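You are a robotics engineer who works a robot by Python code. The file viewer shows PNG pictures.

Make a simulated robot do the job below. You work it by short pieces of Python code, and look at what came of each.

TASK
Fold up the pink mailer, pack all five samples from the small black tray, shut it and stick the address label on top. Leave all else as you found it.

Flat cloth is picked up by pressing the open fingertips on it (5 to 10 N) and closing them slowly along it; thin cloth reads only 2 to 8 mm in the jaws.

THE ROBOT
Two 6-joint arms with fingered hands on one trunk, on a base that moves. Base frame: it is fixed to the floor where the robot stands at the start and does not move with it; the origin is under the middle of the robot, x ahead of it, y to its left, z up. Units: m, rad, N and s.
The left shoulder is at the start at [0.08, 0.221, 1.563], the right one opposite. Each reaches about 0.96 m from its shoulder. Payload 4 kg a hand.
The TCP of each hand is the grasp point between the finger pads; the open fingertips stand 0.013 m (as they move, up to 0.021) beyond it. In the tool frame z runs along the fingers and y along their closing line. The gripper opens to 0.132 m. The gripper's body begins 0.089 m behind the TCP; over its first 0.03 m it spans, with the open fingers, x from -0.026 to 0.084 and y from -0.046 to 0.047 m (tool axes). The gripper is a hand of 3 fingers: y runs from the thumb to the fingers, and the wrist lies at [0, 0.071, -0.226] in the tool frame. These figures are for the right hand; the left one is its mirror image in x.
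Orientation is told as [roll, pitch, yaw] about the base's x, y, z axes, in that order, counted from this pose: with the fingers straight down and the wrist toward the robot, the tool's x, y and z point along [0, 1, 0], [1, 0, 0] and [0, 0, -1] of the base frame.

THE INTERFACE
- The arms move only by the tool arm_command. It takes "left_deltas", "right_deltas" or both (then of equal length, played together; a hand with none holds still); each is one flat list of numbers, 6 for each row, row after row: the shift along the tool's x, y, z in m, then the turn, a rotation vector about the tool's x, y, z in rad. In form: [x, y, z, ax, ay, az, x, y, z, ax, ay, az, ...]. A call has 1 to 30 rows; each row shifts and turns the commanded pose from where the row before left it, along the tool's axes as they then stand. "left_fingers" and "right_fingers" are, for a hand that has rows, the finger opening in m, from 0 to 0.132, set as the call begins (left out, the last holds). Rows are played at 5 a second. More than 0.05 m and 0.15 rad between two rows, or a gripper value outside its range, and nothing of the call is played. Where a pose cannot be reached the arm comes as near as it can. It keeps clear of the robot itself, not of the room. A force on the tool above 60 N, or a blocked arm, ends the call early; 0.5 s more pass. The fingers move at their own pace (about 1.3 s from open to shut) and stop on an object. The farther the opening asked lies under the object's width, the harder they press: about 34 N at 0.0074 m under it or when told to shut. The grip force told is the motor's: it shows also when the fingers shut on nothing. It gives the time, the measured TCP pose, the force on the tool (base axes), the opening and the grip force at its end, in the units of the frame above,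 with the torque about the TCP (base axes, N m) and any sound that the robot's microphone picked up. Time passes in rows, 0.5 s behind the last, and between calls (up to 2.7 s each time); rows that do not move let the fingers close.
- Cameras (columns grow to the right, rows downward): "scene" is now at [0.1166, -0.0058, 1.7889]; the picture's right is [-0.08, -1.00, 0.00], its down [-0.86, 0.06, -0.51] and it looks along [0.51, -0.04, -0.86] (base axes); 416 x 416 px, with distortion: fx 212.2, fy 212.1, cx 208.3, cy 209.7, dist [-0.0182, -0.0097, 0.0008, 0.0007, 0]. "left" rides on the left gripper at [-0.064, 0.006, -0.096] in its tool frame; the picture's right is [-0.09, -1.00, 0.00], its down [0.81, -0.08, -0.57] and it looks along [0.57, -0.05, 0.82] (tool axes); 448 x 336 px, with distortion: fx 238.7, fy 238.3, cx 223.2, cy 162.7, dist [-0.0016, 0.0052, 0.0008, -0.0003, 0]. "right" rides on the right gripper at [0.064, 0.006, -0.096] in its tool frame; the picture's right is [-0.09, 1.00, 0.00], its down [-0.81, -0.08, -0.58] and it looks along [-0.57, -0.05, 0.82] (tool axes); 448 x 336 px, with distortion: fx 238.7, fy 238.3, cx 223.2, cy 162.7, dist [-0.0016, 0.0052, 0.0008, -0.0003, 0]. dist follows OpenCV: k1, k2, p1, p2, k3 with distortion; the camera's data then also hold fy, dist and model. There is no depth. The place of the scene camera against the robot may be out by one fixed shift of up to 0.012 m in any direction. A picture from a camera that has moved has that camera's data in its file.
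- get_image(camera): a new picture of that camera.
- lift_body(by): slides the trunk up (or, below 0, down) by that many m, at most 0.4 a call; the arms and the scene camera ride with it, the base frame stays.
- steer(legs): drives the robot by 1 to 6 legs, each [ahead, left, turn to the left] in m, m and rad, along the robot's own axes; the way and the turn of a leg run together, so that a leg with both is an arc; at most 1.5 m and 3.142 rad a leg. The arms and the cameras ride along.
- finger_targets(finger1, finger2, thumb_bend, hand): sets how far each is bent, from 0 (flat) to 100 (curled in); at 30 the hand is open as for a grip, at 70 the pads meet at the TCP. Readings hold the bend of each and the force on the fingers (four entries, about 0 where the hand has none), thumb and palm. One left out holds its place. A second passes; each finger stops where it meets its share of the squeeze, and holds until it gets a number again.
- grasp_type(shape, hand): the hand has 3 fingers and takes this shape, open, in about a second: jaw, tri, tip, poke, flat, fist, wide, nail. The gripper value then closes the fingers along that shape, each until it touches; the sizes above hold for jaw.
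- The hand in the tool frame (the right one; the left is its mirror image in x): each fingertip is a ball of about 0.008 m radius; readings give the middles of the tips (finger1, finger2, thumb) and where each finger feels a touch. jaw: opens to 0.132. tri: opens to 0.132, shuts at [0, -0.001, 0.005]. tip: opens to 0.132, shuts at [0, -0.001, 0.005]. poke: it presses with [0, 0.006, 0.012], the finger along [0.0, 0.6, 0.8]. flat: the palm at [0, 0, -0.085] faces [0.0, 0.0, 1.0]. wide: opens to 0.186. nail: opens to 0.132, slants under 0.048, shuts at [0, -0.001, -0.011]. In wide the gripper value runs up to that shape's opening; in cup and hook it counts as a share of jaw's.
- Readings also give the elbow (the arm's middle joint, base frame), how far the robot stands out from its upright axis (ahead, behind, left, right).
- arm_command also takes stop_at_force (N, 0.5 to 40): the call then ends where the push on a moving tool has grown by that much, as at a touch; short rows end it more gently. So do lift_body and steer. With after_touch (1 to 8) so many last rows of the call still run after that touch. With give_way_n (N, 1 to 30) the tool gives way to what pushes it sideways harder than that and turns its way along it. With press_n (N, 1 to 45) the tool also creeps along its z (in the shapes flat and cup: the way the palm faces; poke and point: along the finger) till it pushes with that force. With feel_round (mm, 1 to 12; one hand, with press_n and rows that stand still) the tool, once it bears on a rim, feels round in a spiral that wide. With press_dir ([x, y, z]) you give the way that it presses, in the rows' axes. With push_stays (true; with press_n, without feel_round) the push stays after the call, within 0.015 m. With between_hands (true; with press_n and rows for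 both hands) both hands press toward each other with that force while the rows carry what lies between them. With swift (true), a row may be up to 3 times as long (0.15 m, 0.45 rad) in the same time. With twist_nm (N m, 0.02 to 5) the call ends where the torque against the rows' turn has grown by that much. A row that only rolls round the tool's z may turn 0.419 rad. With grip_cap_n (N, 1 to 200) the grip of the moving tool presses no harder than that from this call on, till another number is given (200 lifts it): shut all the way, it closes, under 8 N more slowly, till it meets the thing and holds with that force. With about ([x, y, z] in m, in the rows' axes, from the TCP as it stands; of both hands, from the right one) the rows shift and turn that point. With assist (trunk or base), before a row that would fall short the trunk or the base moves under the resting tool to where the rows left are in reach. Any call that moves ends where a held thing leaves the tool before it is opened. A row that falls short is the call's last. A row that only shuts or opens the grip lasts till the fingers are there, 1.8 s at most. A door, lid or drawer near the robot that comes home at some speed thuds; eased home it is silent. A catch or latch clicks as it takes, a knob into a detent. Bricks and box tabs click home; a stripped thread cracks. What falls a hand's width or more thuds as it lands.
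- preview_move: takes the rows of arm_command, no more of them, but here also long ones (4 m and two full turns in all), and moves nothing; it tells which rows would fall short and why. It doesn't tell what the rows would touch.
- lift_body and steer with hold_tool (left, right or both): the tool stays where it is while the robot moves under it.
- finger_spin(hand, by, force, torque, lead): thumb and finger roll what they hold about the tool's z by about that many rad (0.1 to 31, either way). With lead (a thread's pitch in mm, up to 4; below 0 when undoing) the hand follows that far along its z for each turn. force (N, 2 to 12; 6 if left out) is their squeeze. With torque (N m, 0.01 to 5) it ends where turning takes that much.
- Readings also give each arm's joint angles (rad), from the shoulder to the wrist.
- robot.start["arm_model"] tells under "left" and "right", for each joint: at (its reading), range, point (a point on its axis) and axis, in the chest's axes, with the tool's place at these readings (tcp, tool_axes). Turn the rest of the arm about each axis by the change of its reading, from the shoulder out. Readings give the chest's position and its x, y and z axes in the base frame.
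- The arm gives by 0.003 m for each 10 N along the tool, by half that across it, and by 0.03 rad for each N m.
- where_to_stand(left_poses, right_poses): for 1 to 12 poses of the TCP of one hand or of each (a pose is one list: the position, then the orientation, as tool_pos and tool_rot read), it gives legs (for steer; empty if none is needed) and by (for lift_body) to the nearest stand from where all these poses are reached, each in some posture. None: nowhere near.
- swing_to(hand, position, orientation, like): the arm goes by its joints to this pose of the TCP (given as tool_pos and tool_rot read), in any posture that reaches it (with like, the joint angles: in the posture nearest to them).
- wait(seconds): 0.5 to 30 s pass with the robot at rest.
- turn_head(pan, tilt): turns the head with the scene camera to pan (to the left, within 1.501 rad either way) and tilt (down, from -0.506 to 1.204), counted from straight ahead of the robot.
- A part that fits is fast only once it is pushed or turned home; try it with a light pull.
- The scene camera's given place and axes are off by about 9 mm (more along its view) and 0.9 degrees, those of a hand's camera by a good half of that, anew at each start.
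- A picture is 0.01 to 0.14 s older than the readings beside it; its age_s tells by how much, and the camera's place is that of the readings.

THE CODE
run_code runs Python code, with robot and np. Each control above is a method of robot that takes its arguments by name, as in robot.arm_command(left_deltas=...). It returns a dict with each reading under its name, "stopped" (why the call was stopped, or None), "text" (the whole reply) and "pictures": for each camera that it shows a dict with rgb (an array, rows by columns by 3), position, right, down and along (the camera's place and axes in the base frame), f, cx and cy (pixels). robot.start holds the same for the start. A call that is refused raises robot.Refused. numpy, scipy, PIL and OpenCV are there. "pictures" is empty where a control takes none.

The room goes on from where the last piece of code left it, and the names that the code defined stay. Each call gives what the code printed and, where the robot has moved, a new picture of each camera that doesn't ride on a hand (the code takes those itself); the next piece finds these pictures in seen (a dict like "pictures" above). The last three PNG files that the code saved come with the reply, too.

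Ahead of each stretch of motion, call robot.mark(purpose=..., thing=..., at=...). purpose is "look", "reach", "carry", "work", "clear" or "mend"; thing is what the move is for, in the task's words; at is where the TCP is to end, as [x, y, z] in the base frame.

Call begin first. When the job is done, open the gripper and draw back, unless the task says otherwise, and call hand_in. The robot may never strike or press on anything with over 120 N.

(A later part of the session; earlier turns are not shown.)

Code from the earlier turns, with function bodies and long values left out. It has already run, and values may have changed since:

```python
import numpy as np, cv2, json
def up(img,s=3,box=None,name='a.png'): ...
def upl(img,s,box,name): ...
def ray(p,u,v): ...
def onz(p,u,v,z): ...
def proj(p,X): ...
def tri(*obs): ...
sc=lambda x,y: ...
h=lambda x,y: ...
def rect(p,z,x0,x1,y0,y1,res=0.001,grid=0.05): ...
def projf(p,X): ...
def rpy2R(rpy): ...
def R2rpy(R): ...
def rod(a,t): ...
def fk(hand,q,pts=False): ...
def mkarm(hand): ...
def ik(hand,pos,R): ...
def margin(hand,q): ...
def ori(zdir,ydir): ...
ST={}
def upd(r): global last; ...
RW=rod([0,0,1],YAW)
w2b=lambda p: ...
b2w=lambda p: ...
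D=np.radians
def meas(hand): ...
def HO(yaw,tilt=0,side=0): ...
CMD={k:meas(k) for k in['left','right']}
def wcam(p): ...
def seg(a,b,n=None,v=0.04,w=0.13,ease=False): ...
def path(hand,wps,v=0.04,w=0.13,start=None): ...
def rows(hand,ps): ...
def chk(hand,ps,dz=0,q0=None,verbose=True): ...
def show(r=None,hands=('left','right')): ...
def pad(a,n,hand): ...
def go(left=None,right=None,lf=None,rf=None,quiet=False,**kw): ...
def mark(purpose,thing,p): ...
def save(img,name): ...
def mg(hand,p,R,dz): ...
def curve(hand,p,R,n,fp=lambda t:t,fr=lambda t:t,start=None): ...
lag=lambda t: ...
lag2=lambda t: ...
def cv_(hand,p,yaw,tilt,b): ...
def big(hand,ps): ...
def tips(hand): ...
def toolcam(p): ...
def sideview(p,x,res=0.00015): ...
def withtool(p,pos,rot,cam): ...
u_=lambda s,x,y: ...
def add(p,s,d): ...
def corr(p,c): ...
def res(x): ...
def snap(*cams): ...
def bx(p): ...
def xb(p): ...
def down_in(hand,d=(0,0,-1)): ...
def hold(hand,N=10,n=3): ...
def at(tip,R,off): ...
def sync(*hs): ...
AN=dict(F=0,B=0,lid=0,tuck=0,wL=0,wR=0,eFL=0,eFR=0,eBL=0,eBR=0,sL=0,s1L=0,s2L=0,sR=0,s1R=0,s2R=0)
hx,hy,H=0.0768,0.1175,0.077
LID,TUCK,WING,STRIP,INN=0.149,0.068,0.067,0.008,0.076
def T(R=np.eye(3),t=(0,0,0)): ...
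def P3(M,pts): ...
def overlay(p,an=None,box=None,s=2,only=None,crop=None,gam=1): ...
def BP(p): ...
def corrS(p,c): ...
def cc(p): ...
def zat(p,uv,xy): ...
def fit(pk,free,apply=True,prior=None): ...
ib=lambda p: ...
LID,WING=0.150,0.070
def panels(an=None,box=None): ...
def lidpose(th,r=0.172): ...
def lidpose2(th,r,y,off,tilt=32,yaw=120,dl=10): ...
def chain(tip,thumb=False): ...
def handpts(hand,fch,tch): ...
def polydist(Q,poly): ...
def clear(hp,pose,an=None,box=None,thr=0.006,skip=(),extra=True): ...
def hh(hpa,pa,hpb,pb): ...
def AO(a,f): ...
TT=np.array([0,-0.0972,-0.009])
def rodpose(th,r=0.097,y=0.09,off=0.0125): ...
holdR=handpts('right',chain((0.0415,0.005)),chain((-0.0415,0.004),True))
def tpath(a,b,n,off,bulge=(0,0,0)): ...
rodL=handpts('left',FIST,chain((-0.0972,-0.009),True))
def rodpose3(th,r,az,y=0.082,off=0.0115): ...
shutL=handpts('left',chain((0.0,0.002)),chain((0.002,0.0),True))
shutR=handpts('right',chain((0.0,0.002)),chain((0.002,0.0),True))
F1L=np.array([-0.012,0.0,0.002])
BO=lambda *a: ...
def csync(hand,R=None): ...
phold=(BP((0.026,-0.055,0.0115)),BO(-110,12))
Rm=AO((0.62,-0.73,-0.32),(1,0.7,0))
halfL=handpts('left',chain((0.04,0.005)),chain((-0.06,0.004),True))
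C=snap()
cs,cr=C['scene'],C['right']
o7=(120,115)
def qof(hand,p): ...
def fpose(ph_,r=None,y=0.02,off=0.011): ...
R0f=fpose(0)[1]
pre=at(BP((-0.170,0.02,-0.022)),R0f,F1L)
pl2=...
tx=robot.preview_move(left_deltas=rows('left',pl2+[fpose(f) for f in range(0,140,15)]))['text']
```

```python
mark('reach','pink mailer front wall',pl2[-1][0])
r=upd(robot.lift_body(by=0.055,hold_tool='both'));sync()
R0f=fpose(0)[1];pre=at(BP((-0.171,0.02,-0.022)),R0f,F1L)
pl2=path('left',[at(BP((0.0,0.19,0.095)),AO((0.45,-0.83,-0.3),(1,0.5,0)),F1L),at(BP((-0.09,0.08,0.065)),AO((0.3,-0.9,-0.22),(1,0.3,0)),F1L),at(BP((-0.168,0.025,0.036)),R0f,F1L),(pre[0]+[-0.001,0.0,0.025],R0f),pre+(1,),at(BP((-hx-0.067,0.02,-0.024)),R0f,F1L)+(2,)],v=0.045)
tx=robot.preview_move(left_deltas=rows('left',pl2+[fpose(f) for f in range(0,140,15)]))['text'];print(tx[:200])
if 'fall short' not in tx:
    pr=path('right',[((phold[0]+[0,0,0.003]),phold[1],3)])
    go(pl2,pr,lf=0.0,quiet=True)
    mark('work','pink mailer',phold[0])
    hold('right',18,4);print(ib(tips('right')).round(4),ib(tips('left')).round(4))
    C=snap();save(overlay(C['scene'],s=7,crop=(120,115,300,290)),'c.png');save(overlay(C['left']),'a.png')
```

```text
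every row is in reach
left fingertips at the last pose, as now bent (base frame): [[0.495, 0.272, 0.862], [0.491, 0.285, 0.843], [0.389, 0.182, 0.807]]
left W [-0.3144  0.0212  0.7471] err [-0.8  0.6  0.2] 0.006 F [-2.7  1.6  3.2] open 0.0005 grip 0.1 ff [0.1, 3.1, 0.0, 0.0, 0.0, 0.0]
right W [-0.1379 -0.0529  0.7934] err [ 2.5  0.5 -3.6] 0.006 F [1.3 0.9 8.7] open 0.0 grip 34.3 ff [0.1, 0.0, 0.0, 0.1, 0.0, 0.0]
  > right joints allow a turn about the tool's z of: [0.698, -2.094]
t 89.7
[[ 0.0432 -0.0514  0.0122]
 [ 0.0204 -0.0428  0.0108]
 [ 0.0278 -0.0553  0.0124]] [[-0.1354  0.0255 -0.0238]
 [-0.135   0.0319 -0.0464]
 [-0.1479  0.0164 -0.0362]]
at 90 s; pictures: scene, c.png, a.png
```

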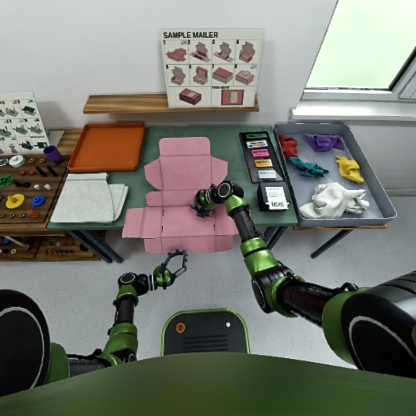

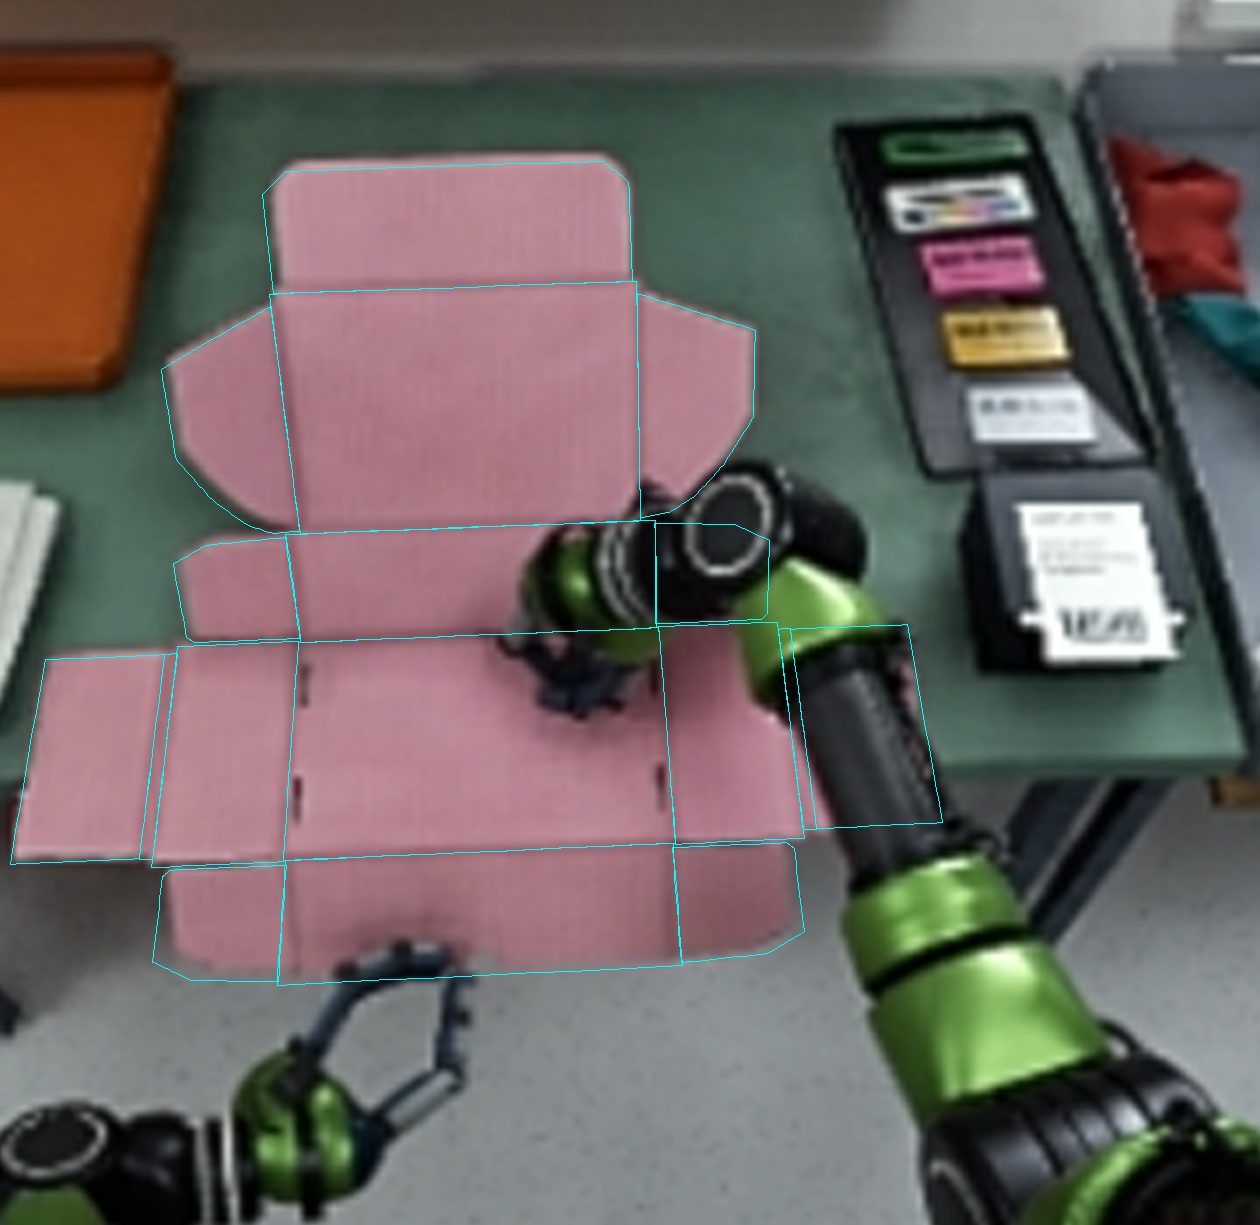

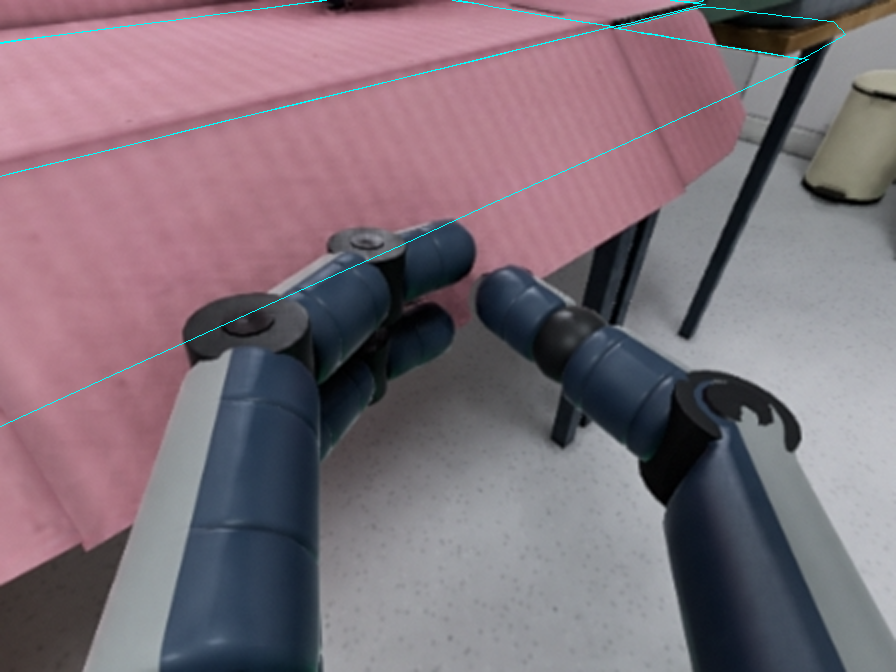

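```python
p0,Rc=CMD['left']
ps=path('left',[(p0+[-0.022,0,-0.004],None,2),(p0+[-0.046,0,-0.014],None,2)])
tx=robot.preview_move(left_deltas=rows('left',ps))['text'];print(tx[:200])
if 'fall short' not in tx:
    mark('mend','pink mailer front wall',ps[-1][0])
    go(ps);print(ib(tips('right')).round(4),ib(tips('left')).round(4))
    C=snap();AN.update(F=-12);save(overlay(C['scene'],s=7,crop=(120,115,300,290)),'c.png');save(overlay(C['left']),'a.png');save(overlay(C['right']),'b.png')
```

```text
every row is in reach
left fingertips at the last pose, as now bent (base frame): [[0.303, 0.27, 0.745], [0.305, 0.277, 0.721], [0.288, 0.265, 0.731]]
left W [-0.3606  0.0223  0.7319] err [-0.9  1.8 -1. ] 0.005 F [-0.4 -0.3 -0.4] open 0.0 grip 34.5 ff [0.0, 0.0, 0.0, 0.0, 0.0, 0.0]
right W [-0.1376 -0.0523  0.7929] err [ 0.2  0.6 -0.5] 0.004 F [-0.3  3.6 17.3] open 0.0 grip 33.6 ff [0.0, 0.0, 0.0, 0.0, 40.8, 0.0]
  > left joints allow a turn about the tool's z of: [1.745, -1.92]
t 91.9
[[ 0.0435 -0.0504  0.012 ]
 [ 0.0197 -0.0411  0.0113]
 [ 0.0272 -0.0557  0.0126]] [[-0.1951  0.0199 -0.0399]
 [-0.1929  0.0254 -0.062 ]
 [-0.1903  0.0311 -0.0495]]
at 92 s; pictures: scene, c.png, a.png, b.png
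```

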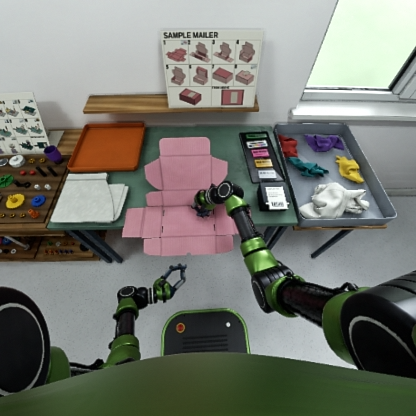

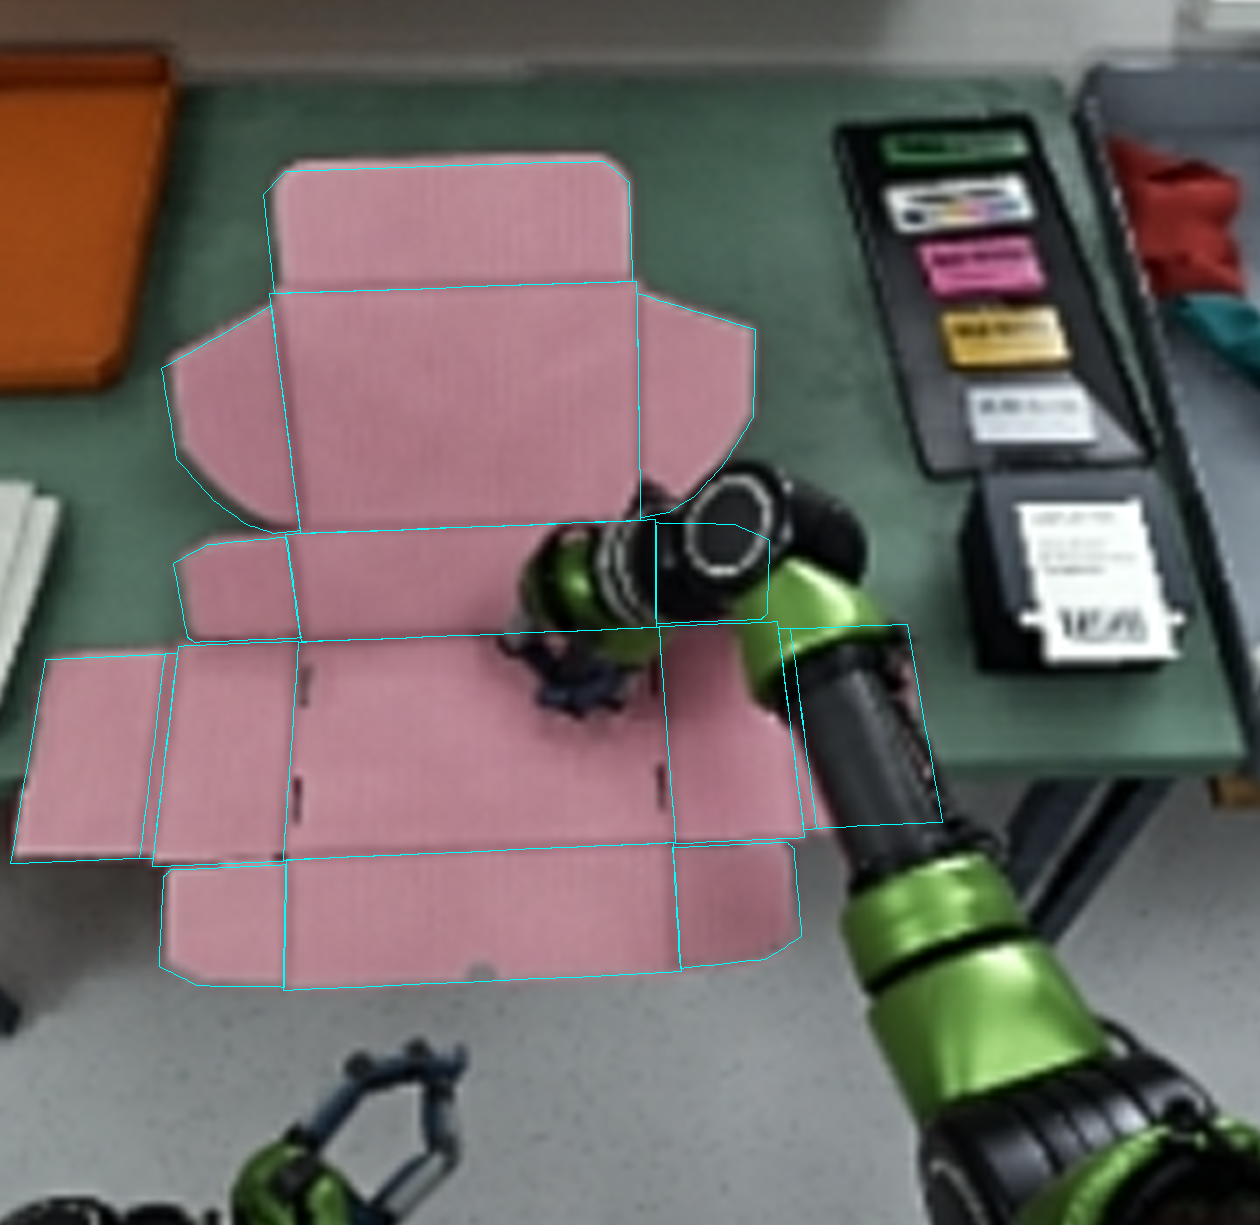

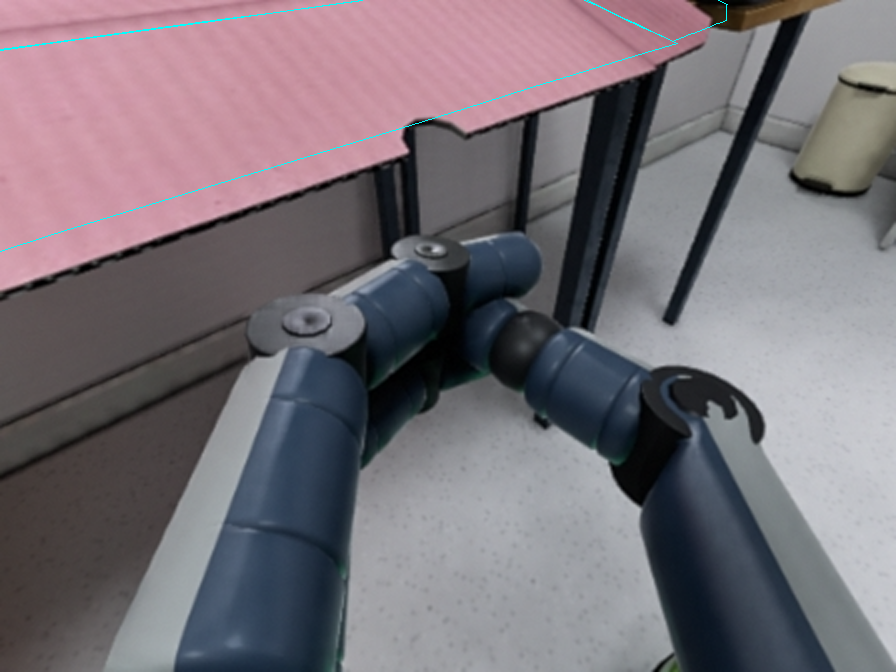

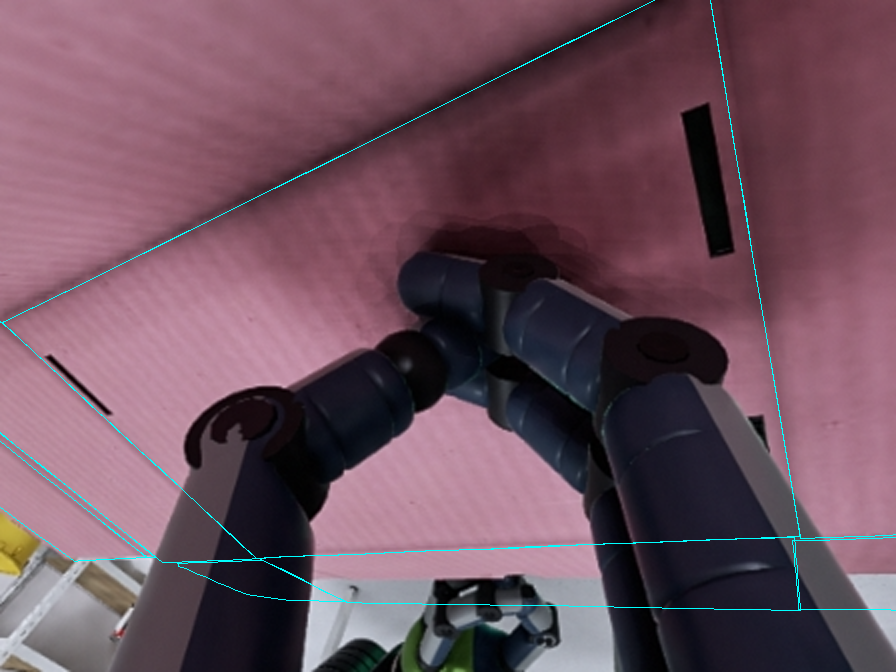

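```python
print(ST['left_fingertips'])
AN.update(F=-19);F1L=np.array(ST['left_fingertips'][0])
def hp(hand):
    t=ST[hand+'_fingertips'];return handpts(hand,chain((t[0][1],t[0][2])),chain((t[2][1],t[2][2]),True))
shutL=hp('left')
ps=path('left',[at(BP((-0.175,0.02,-0.054)),R0f,F1L)+(1,),at(BP((-0.136,0.02,-0.054)),R0f,F1L)+(2,)])
print([clear(shutL,p) for p in ps])
arc=[fpose(f,r=np.interp(f,[-25,90],[0.065,0.066])) for f in(-22,-8,8,24,40,56,72,88,100)]
print(big('left',ps+arc));tx=robot.preview_move(left_deltas=rows('left',ps+arc))['text'];print(tx[:200])
mark('work','pink mailer front wall',arc[-1][0])
go(ps+arc);print(ST['left_touch'],ib(tips('left')).round(4))
AN.update(F=102)
C=snap();save(overlay(C['scene'],s=7,crop=(120,115,300,290)),'c.png');save(overlay(C['left']),'a.png');save(overlay(C['right']),'b.png')
```

```text
[[-0.0114, -0.0047, 0.0003], [0.0113, -0.0014, 0.0012], [-0.0002, 0.0058, -0.0021]]
[[], [], ['F/f1p 6']]
(np.float64(0.025), np.float64(0.078))
every row is in reach
left fingertips at the last pose, as now bent (base frame): [[0.402, 0.236, 0.85], [0.4, 0.249, 0.829], [0.406, 0.25, 0.843]]
left W [-0.2458  0.0278  0.8426] err [-0.7  1.3  1.8] 0.004 F [-2.7  1.8  0.5] open 0.0 grip 29.1 ff [0.1, 0.0, 0.1, 0.0, 0.0, 0.0]
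right W [-0.1374 -0.0527  0.7909] err [ 0.5  0.1 -2.5] 0.006 F [ 1.6  2.6 17.3] open 0.0 grip 33.9 ff [0.1, 0.0, 0.0, 0.0, 40.3, 0.0]
  > left joints allow a turn about the tool's z of: [4.014, -1.745]
t 97.0
[None, [0.0164, 0.0192, 0.0091], None] [[-0.0761  0.0212  0.0692]
 [-0.0806  0.0331  0.0494]
 [-0.0765  0.0355  0.0626]]
at 97 s; pictures: scene, c.png, a.png, b.png
```

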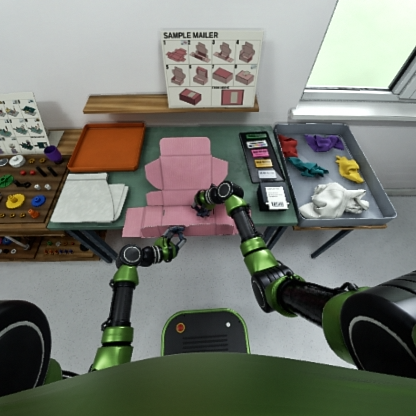

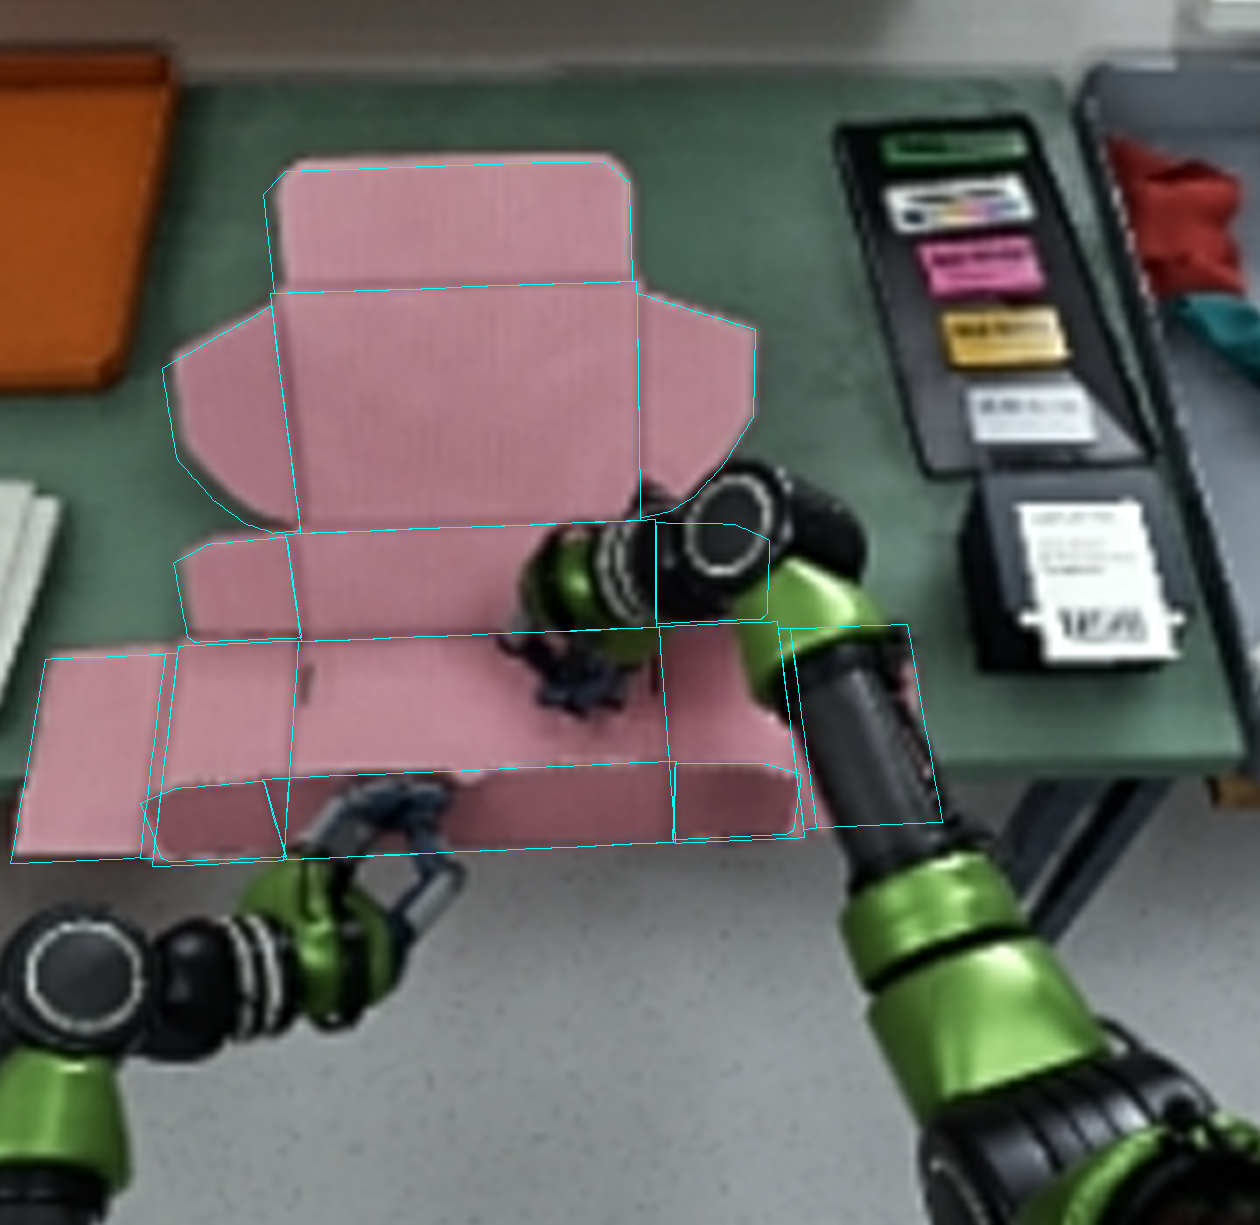

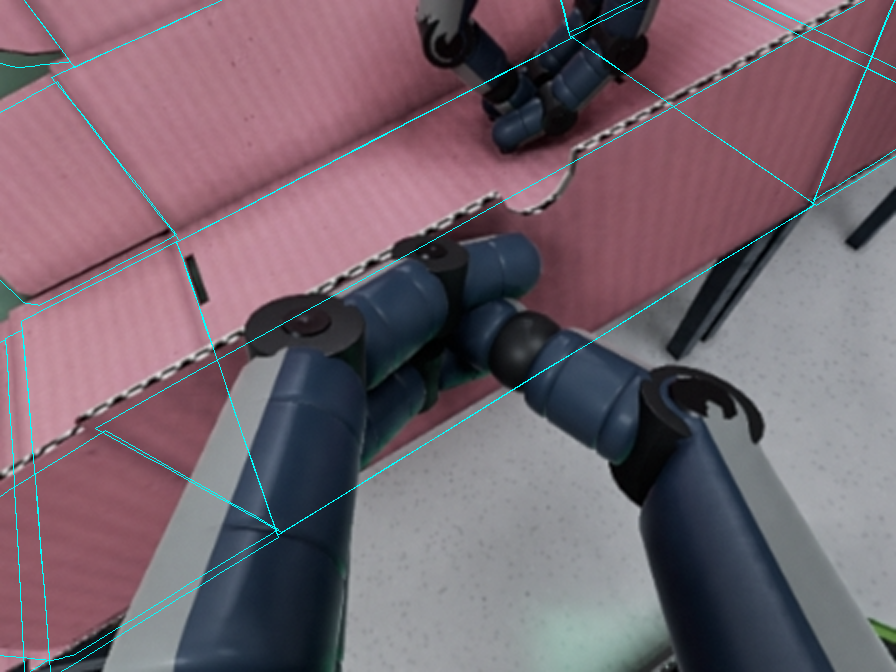

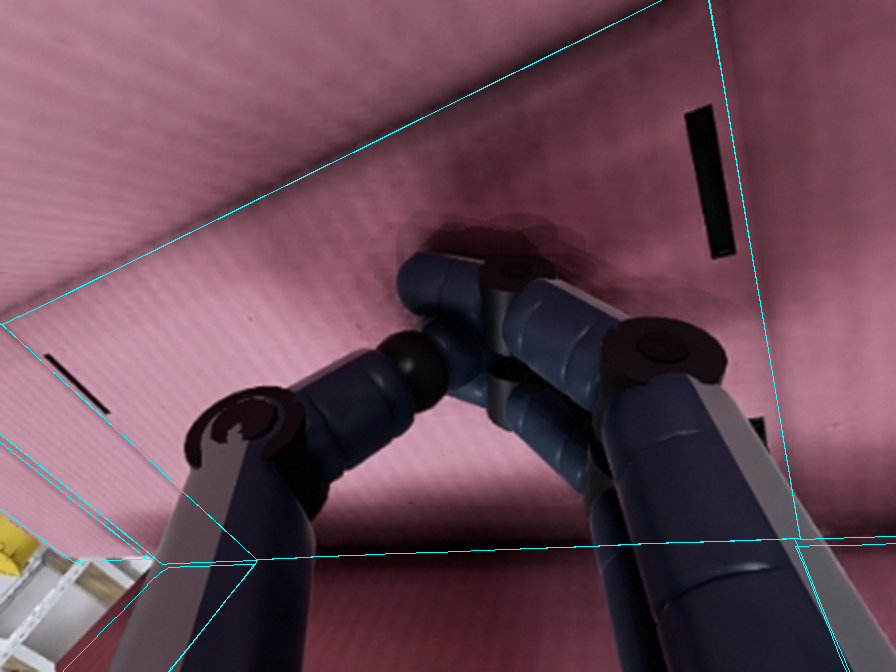

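```python
arc=[fpose(f,r=r_) for f,r_ in((110,0.069),(119,0.072),(126,0.074),(131,0.075),(135,0.076))]
mark('work','pink mailer front wall',arc[-1][0])
r=go(arc,stop_at_force=5);print(ST['left_touch'],ib(tips('left')).round(4))
C=snap('left');AN.update(F=136);save(overlay(C['left']),'a.png')
for s in(1,2,4):
    r=upd(robot.wait(seconds=s));print(s,(RW.T@np.array(ST['left_contact_force'])).round(2),ST['left_wrist_torque'],ST['left_finger forces'],meas('left')[0].round(4))
```

```text
STOPPED: stopped in row 5 (left hand): the force on the tool changed by as much as was asked; the commanded pose now lies on the row's line, as far along as the tool got
left W [-0.2029  0.0285  0.8405] err [-2.2  0.7  4. ] 0.009 F [-4.3 -0.7  2. ] open 0.0 grip 34.2 ff [0.1, 0.0, 0.0, 0.0, 0.0, 0.0]
right W [-0.1372 -0.0529  0.7909] err [ 0.6 -0.  -2.5] 0.004 F [ 1.4  2.4 16.7] open 0.0 grip 34.1 ff [0.0, 0.1, 0.0, 0.1, 40.3, 0.0]
  > left joints allow a turn about the tool's z of: [4.014, -1.745]
  > stopped in row 5 (left hand): the force on the tool changed by as much as was asked; the commanded pose now lies on the row's line, as far along as the tool got
t 99.8
[None, [0.0164, 0.0192, 0.0091], None] [[-0.0327  0.0197  0.0651]
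 [-0.0405  0.0339  0.0481]
 [-0.0336  0.0356  0.061 ]]
1 [-3.41  0.25  2.7 ] [-0.01, 0.07, -0.01] [0.0, 0.0, 0.1, 0.1, 0.1, 0.1] [-0.2026  0.0288  0.8405]
2 [-2.76 -0.19  2.8 ] [0.01, 0.03, -0.04] [0.1, 0.1, 0.0, 0.0, 0.0, 0.1] [-0.2027  0.0287  0.8404]
4 [-1.64 -0.8   3.2 ] [-0.02, 0.05, 0.0] [0.0, 0.0, 0.0, 0.0, 0.0, 0.1] [-0.2027  0.0287  0.8403]
at 107 s; pictures: scene, a.png
```

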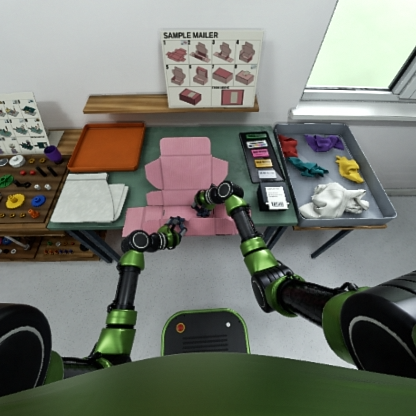

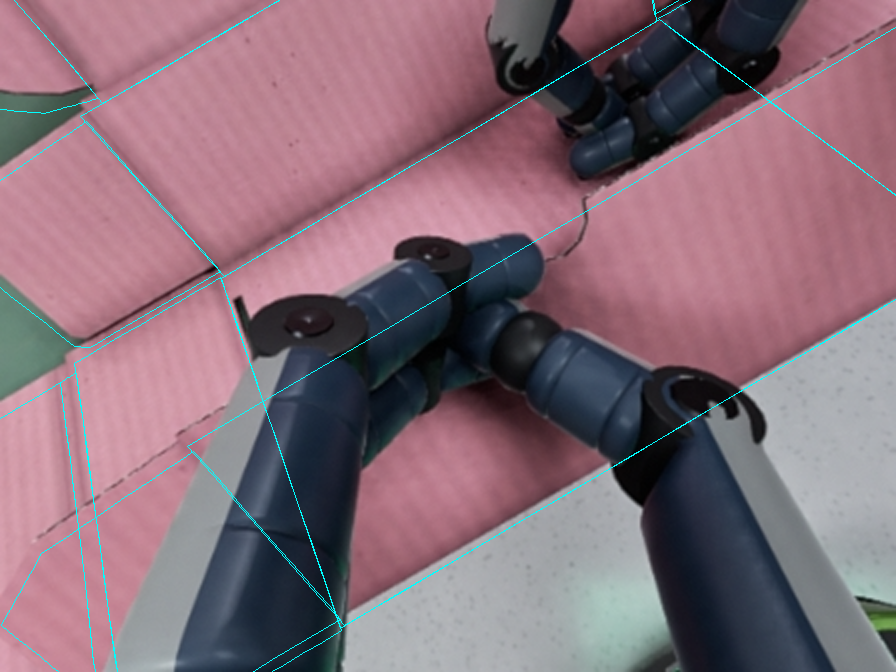

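```python
sync('left')
arc=[fpose(f,r=0.07,y=y) for f,y in((120,0.022),(102,0.028),(84,0.036),(66,0.046),(50,0.056))]
print(big('left',arc));print(robot.preview_move(left_deltas=rows('left',arc))['text'][:100])
mark('clear','pink mailer front wall',arc[-1][0])
go(arc);print(ST['left_touch'],ib(tips('left')).round(4))
AN.update(F=72)
C=snap();save(overlay(C['scene'],s=7,crop=(120,115,300,290)),'c.png');save(overlay(C['left']),'a.png');save(overlay(C['right']),'b.png')
```

```text
(np.float64(0.024), np.float64(0.09))
every row is in reach
left fingertips at the last pose, as now bent (base frame): [[0.358, 0.285, 0.
left W [-0.2992  0.0596  0.8167] err [-1.4 -0.8 -2.2] 0.004 F [-1.   0.  -0.6] open 0.0 grip 33.6 ff [0.1, 0.0, 0.0, 0.0, 0.1, 0.0]
right W [-0.1372 -0.0528  0.7909] err [ 0.7  0.1 -2.5] 0.004 F [ 0.6  3.2 17.5] open 0.0 grip 34.1 ff [0.0, 0.1, 0.0, 0.0, 40.6, 0.0]
  > left joints allow a turn about the tool's z of: [3.665, -2.094]
t 110.9
[None, [0.0164, 0.0192, 0.0091], None] [[-0.1308  0.054   0.0449]
 [-0.1334  0.0634  0.022 ]
 [-0.1292  0.068   0.0357]]
at 111 s; pictures: scene, c.png, a.png, b.png
```

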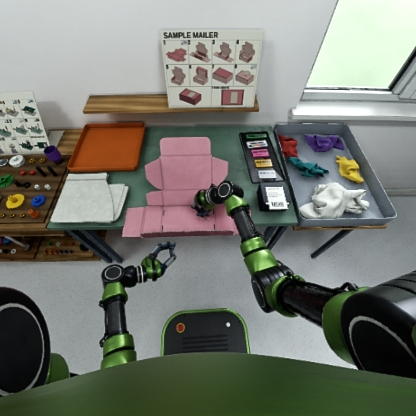

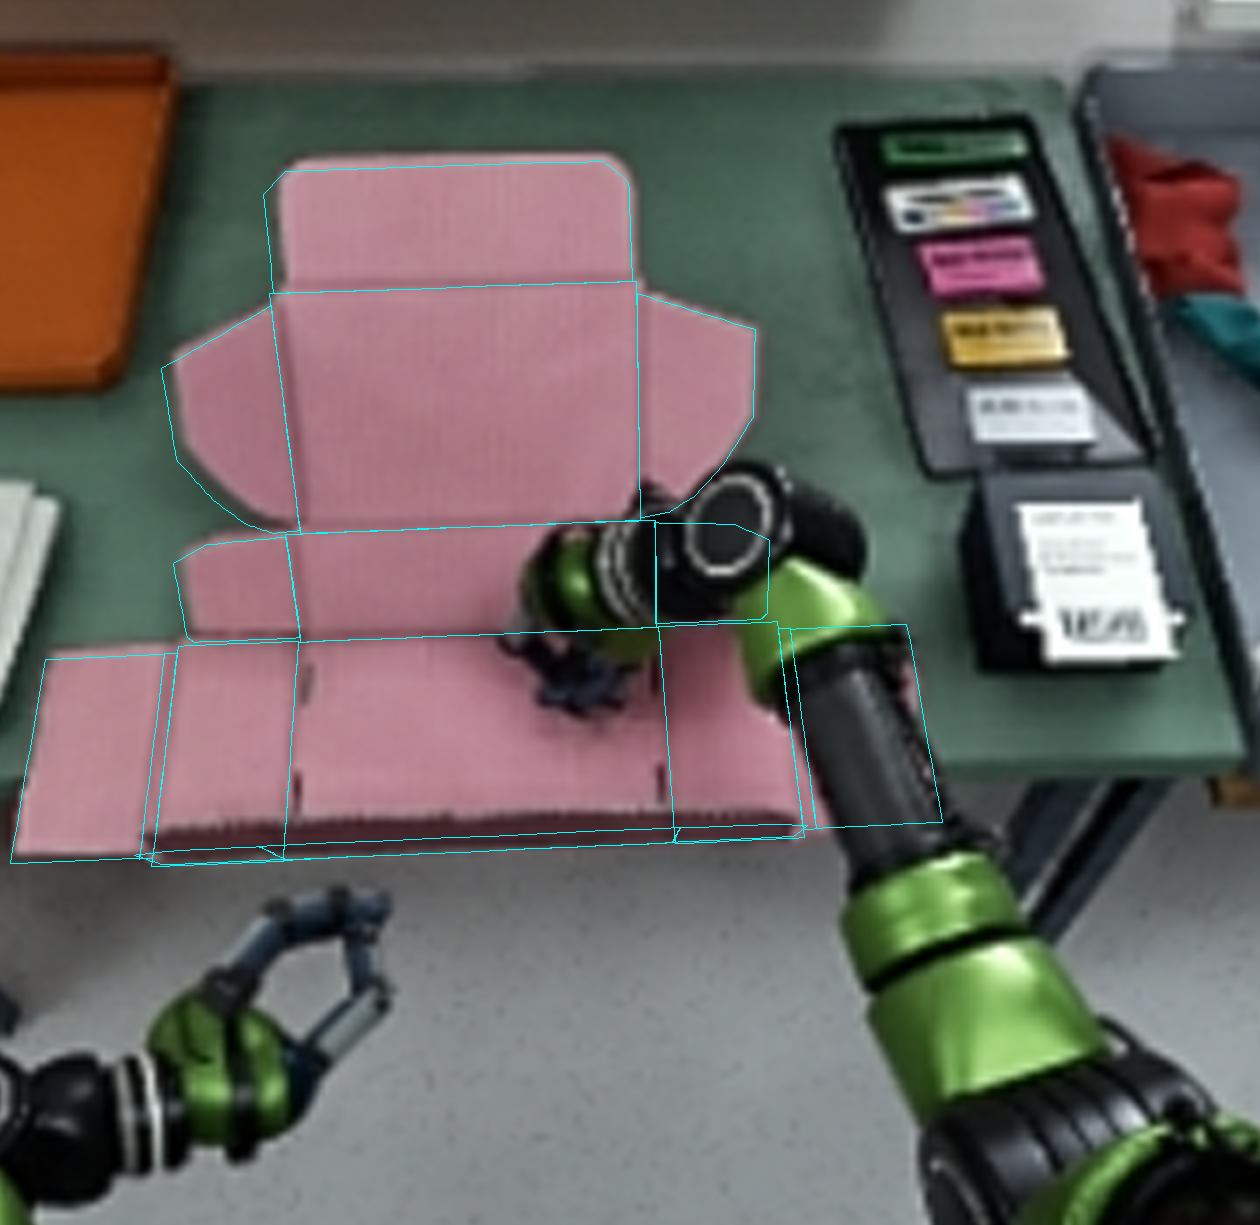

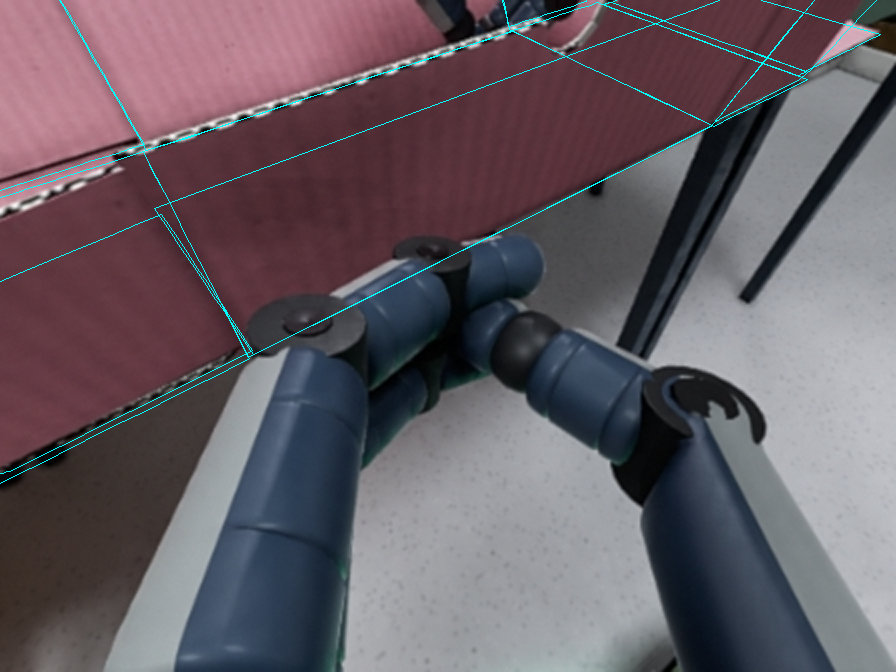

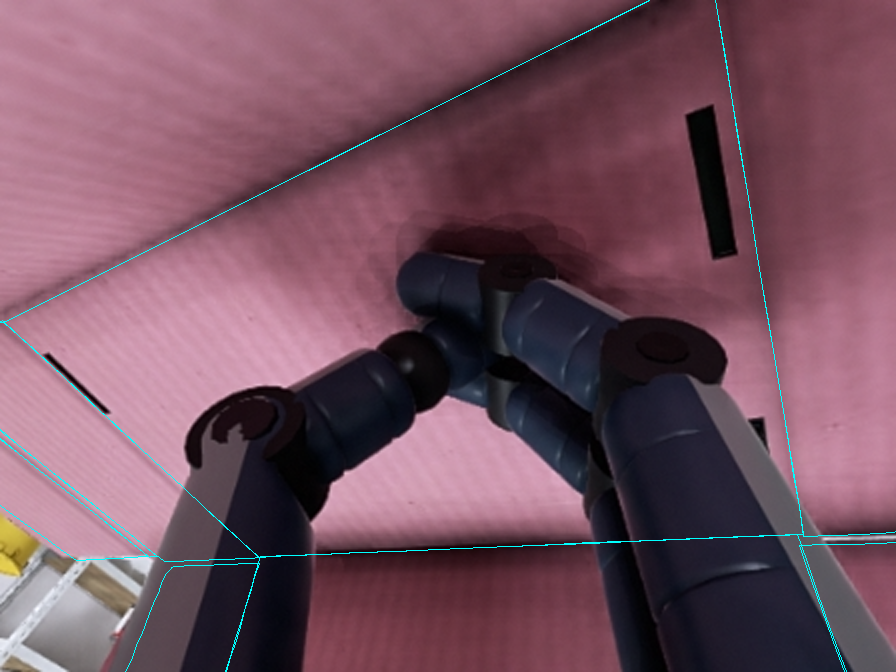

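```python
cs,cr,cl=C['scene'],C['right'],C['left']
AN.update(F=83)
fit([(cs,7,'tuck',(TUCK,0),(452,155),o7),(cs,7,'lid',(LID,0),(455,279),o7),(cs,7,'wL',(WING,-0.119),(172,355),o7),(cs,7,'F',(H,-0.116),(270,822),o7),(cs,7,'F',(H,0.116),(682,806),o7),(cs,7,'s2L',(INN,0.0715),(12,855),o7),(cs,7,'s2L',(INN,-0.0715),(48,648),o7),
(cr,2,'base',(0.056,-0.1118),(700,110)),(cr,2,'base',(0.025,-0.1118),(724,257)),(cr,2,'base',(0.056,0.1118),(46,355)),(cr,2,'base',(0.025,0.1118),(108,412)),(cl,2,'F',(H,-0.116),(116,156)),(cl,2,'F',(H,-0.012),(543,20))],['ox','oy','yaw','B','wL','F'])
def rodp(X,Y,Z,a=(0.25,-0.92,-0.3),f=(1,0,-0.15)):return at(BP((X,Y,Z)),AO(a,f),TT)
def rodpose3(th,r,az,y=0.085,off=0.0115):
    t=D(th);return rodp(hx+r*np.cos(t)+off*np.sin(t),y,r*np.sin(t)-off*np.cos(t),(0.22,-0.92,az),(1,0,-0.2))
sync('left')
print(clear(rodL,CMD['left']),ib(CMD['left'][0]+CMD['left'][1]@TT))
am=(0.42,-0.85,-0.3)
pl=path('left',[rodp(-0.20,0.03,0.115,(0.25,-0.92,-0.3)),rodp(-0.08,0.11,0.125,am,(1,0.4,-0.1)),rodp(0.04,0.19,0.095,am,(1,0.4,-0.1)),rodp(0.135,0.178,0.082,(0.3,-0.9,-0.3)),rodpose3(55,0.095,-0.28,y=0.13,off=0.014),rodpose3(56,0.095,-0.28,y=0.088,off=0.014)],v=0.045)
print(len(pl),[clear(rodL,p) for p in pl]);chk('left',pl);print(robot.preview_move(left_deltas=rows('left',pl))['text'][:200])
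ph=(BP((0.024,-0.234,0.0132)),BO(-137,0))
for th in(100,120,140):print(clear(holdR,ph,dict(B=th)))
print(mg('right',*ph,0))
```

```text
{'ox': -166.0, 'oy': -1.2, 'yaw': -0.4, 'B': 57.4, 'wL': 36.6, 'F': 81.6} res [ 0.   0.6  0.6  0.1  0.  -0.1 -2.1 -0.7 -0.9 -0.3 -0.2 -0.1  0.1  0.4
 -0.3  0.4  0.5 -1.1  2.1 -0.7  1.4 -0.5  0.6  0.5 -3.8  1.9]
[] [-0.19587693 -0.01472893  0.02435167]
17 [[], [], [], [], [], [], [], [], [], [], [], [], [], [], [], [], ['lid/thm -4', 'wL/thm -4']]
left n 17 min margin -9.00 at 13 max step 0.27 q end [ 0.47  0.54  0.    0.75  1.24 -1.61 -0.26]
left hand would fall short: row 14, 15, 16 (row 14: the arm is stretched; short by 0.003 m and 0.0 rad; the last pose is in reach with the trunk moved by -0.15 m; with assist the robot looks for a pla
['eBR/thp 3', 'sR/thd 5', 's1R/thd 1', 's2R/f1d 0', 'table/f1d 3']
['eBR/thm 2', 'sR/thd 5', 's1R/thd 1', 's2R/f1d 0', 'table/f1d 3']
['eBR/thd 5', 'sR/thd 5', 's1R/thd 1', 's2R/f1d 0', 'table/f1d 3']
 0.69( 2.3)
at 113 s; pictures: scene
```

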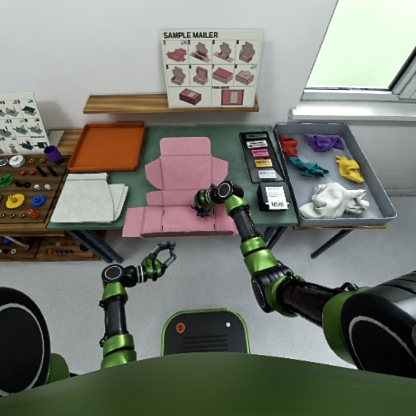

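```python
mark('reach','pink mailer back wall',pl[-1][0])
r=upd(robot.finger_targets(finger1=100,finger2=100,thumb_bend=8,hand='left'))
print(csync('right',phold[1]),meas('right')[0]);pm=meas('right')[0]
pr=path('right',[(pm+[0,0,0.008],phold[1],1),(pm+[0,-0.015,0.028],phold[1],1),(ph[0]+[0,0.01,0.026],ph[1],6)])
go(pl[:11],pr,quiet=True)
r=upd(robot.lift_body(by=-0.075,hold_tool='both'));sync();show(r)
pr=path('right',[(ph[0]+[0,0,0.012],ph[1],3),(ph[0]+[0,0,0.003],ph[1],3)])
print(robot.preview_move(left_deltas=rows('left',pl[11:]))['text'][:100])
go(pl[11:],pr,rf=0.064,quiet=True)
mark('work','pink mailer',ph[0])
hold('right',28,5);print(ib(tips('right')).round(4),ib(tips('left')).round(4))
C=snap();save(overlay(C['scene'],s=7,crop=(110,105,300,290)),'c.png');save(overlay(C['right']),'b.png')
```

```text
[-0.13915256 -0.05433787  0.78143198] [-0.13716747 -0.05278801  0.7909    ]
left W [-0.0729  0.2713  0.8865] err [0. 0. 0.] 0.000 F [ 0.1 -0.6  0.9] open 0.0001 grip 0.0 ff [0.0, 0.1, 0.0, 0.1, 0.1, 0.0]
right W [-0.1442 -0.2257  0.8217] err [0. 0. 0.] 0.000 F [-0.6 -0.4 -0.1] open 0.0 grip 33.8 ff [0.0, 0.1, 0.0, 0.1, 0.0, 0.0]
t 119.0
every row is in reach
left fingertips at the last pose, as now bent (base frame): [[0.688, 0.288, 0.
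left W [0.0391 0.1594 0.8602] err [-1.7  0.7  0.8] 0.002 F [ 0.5 -0.1  0.5] open 0.0001 grip 0.1 ff [0.0, 0.0, 0.0, 0.0, 0.1, 0.0]
right W [-0.1426 -0.2347  0.7977] err [ 1.1  0.7 -1. ] 0.007 F [-5.6 -0.9 29.6] open 0.0641 grip 0.1 ff [6.4, 14.4, 0.1, 0.0, 9.3, 0.0]
  > right joints allow a turn about the tool's z of: [0.524, -1.047]
t 123.1
[[ 0.0035 -0.2703  0.0103]
 [-0.0135 -0.2526  0.0108]
 [ 0.0543 -0.2074  0.0117]] [[0.1811 0.1511 0.0919]
 [0.1813 0.1574 0.0686]
 [0.1875 0.1561 0.0793]]
at 123 s; pictures: scene, c.png, b.png
```

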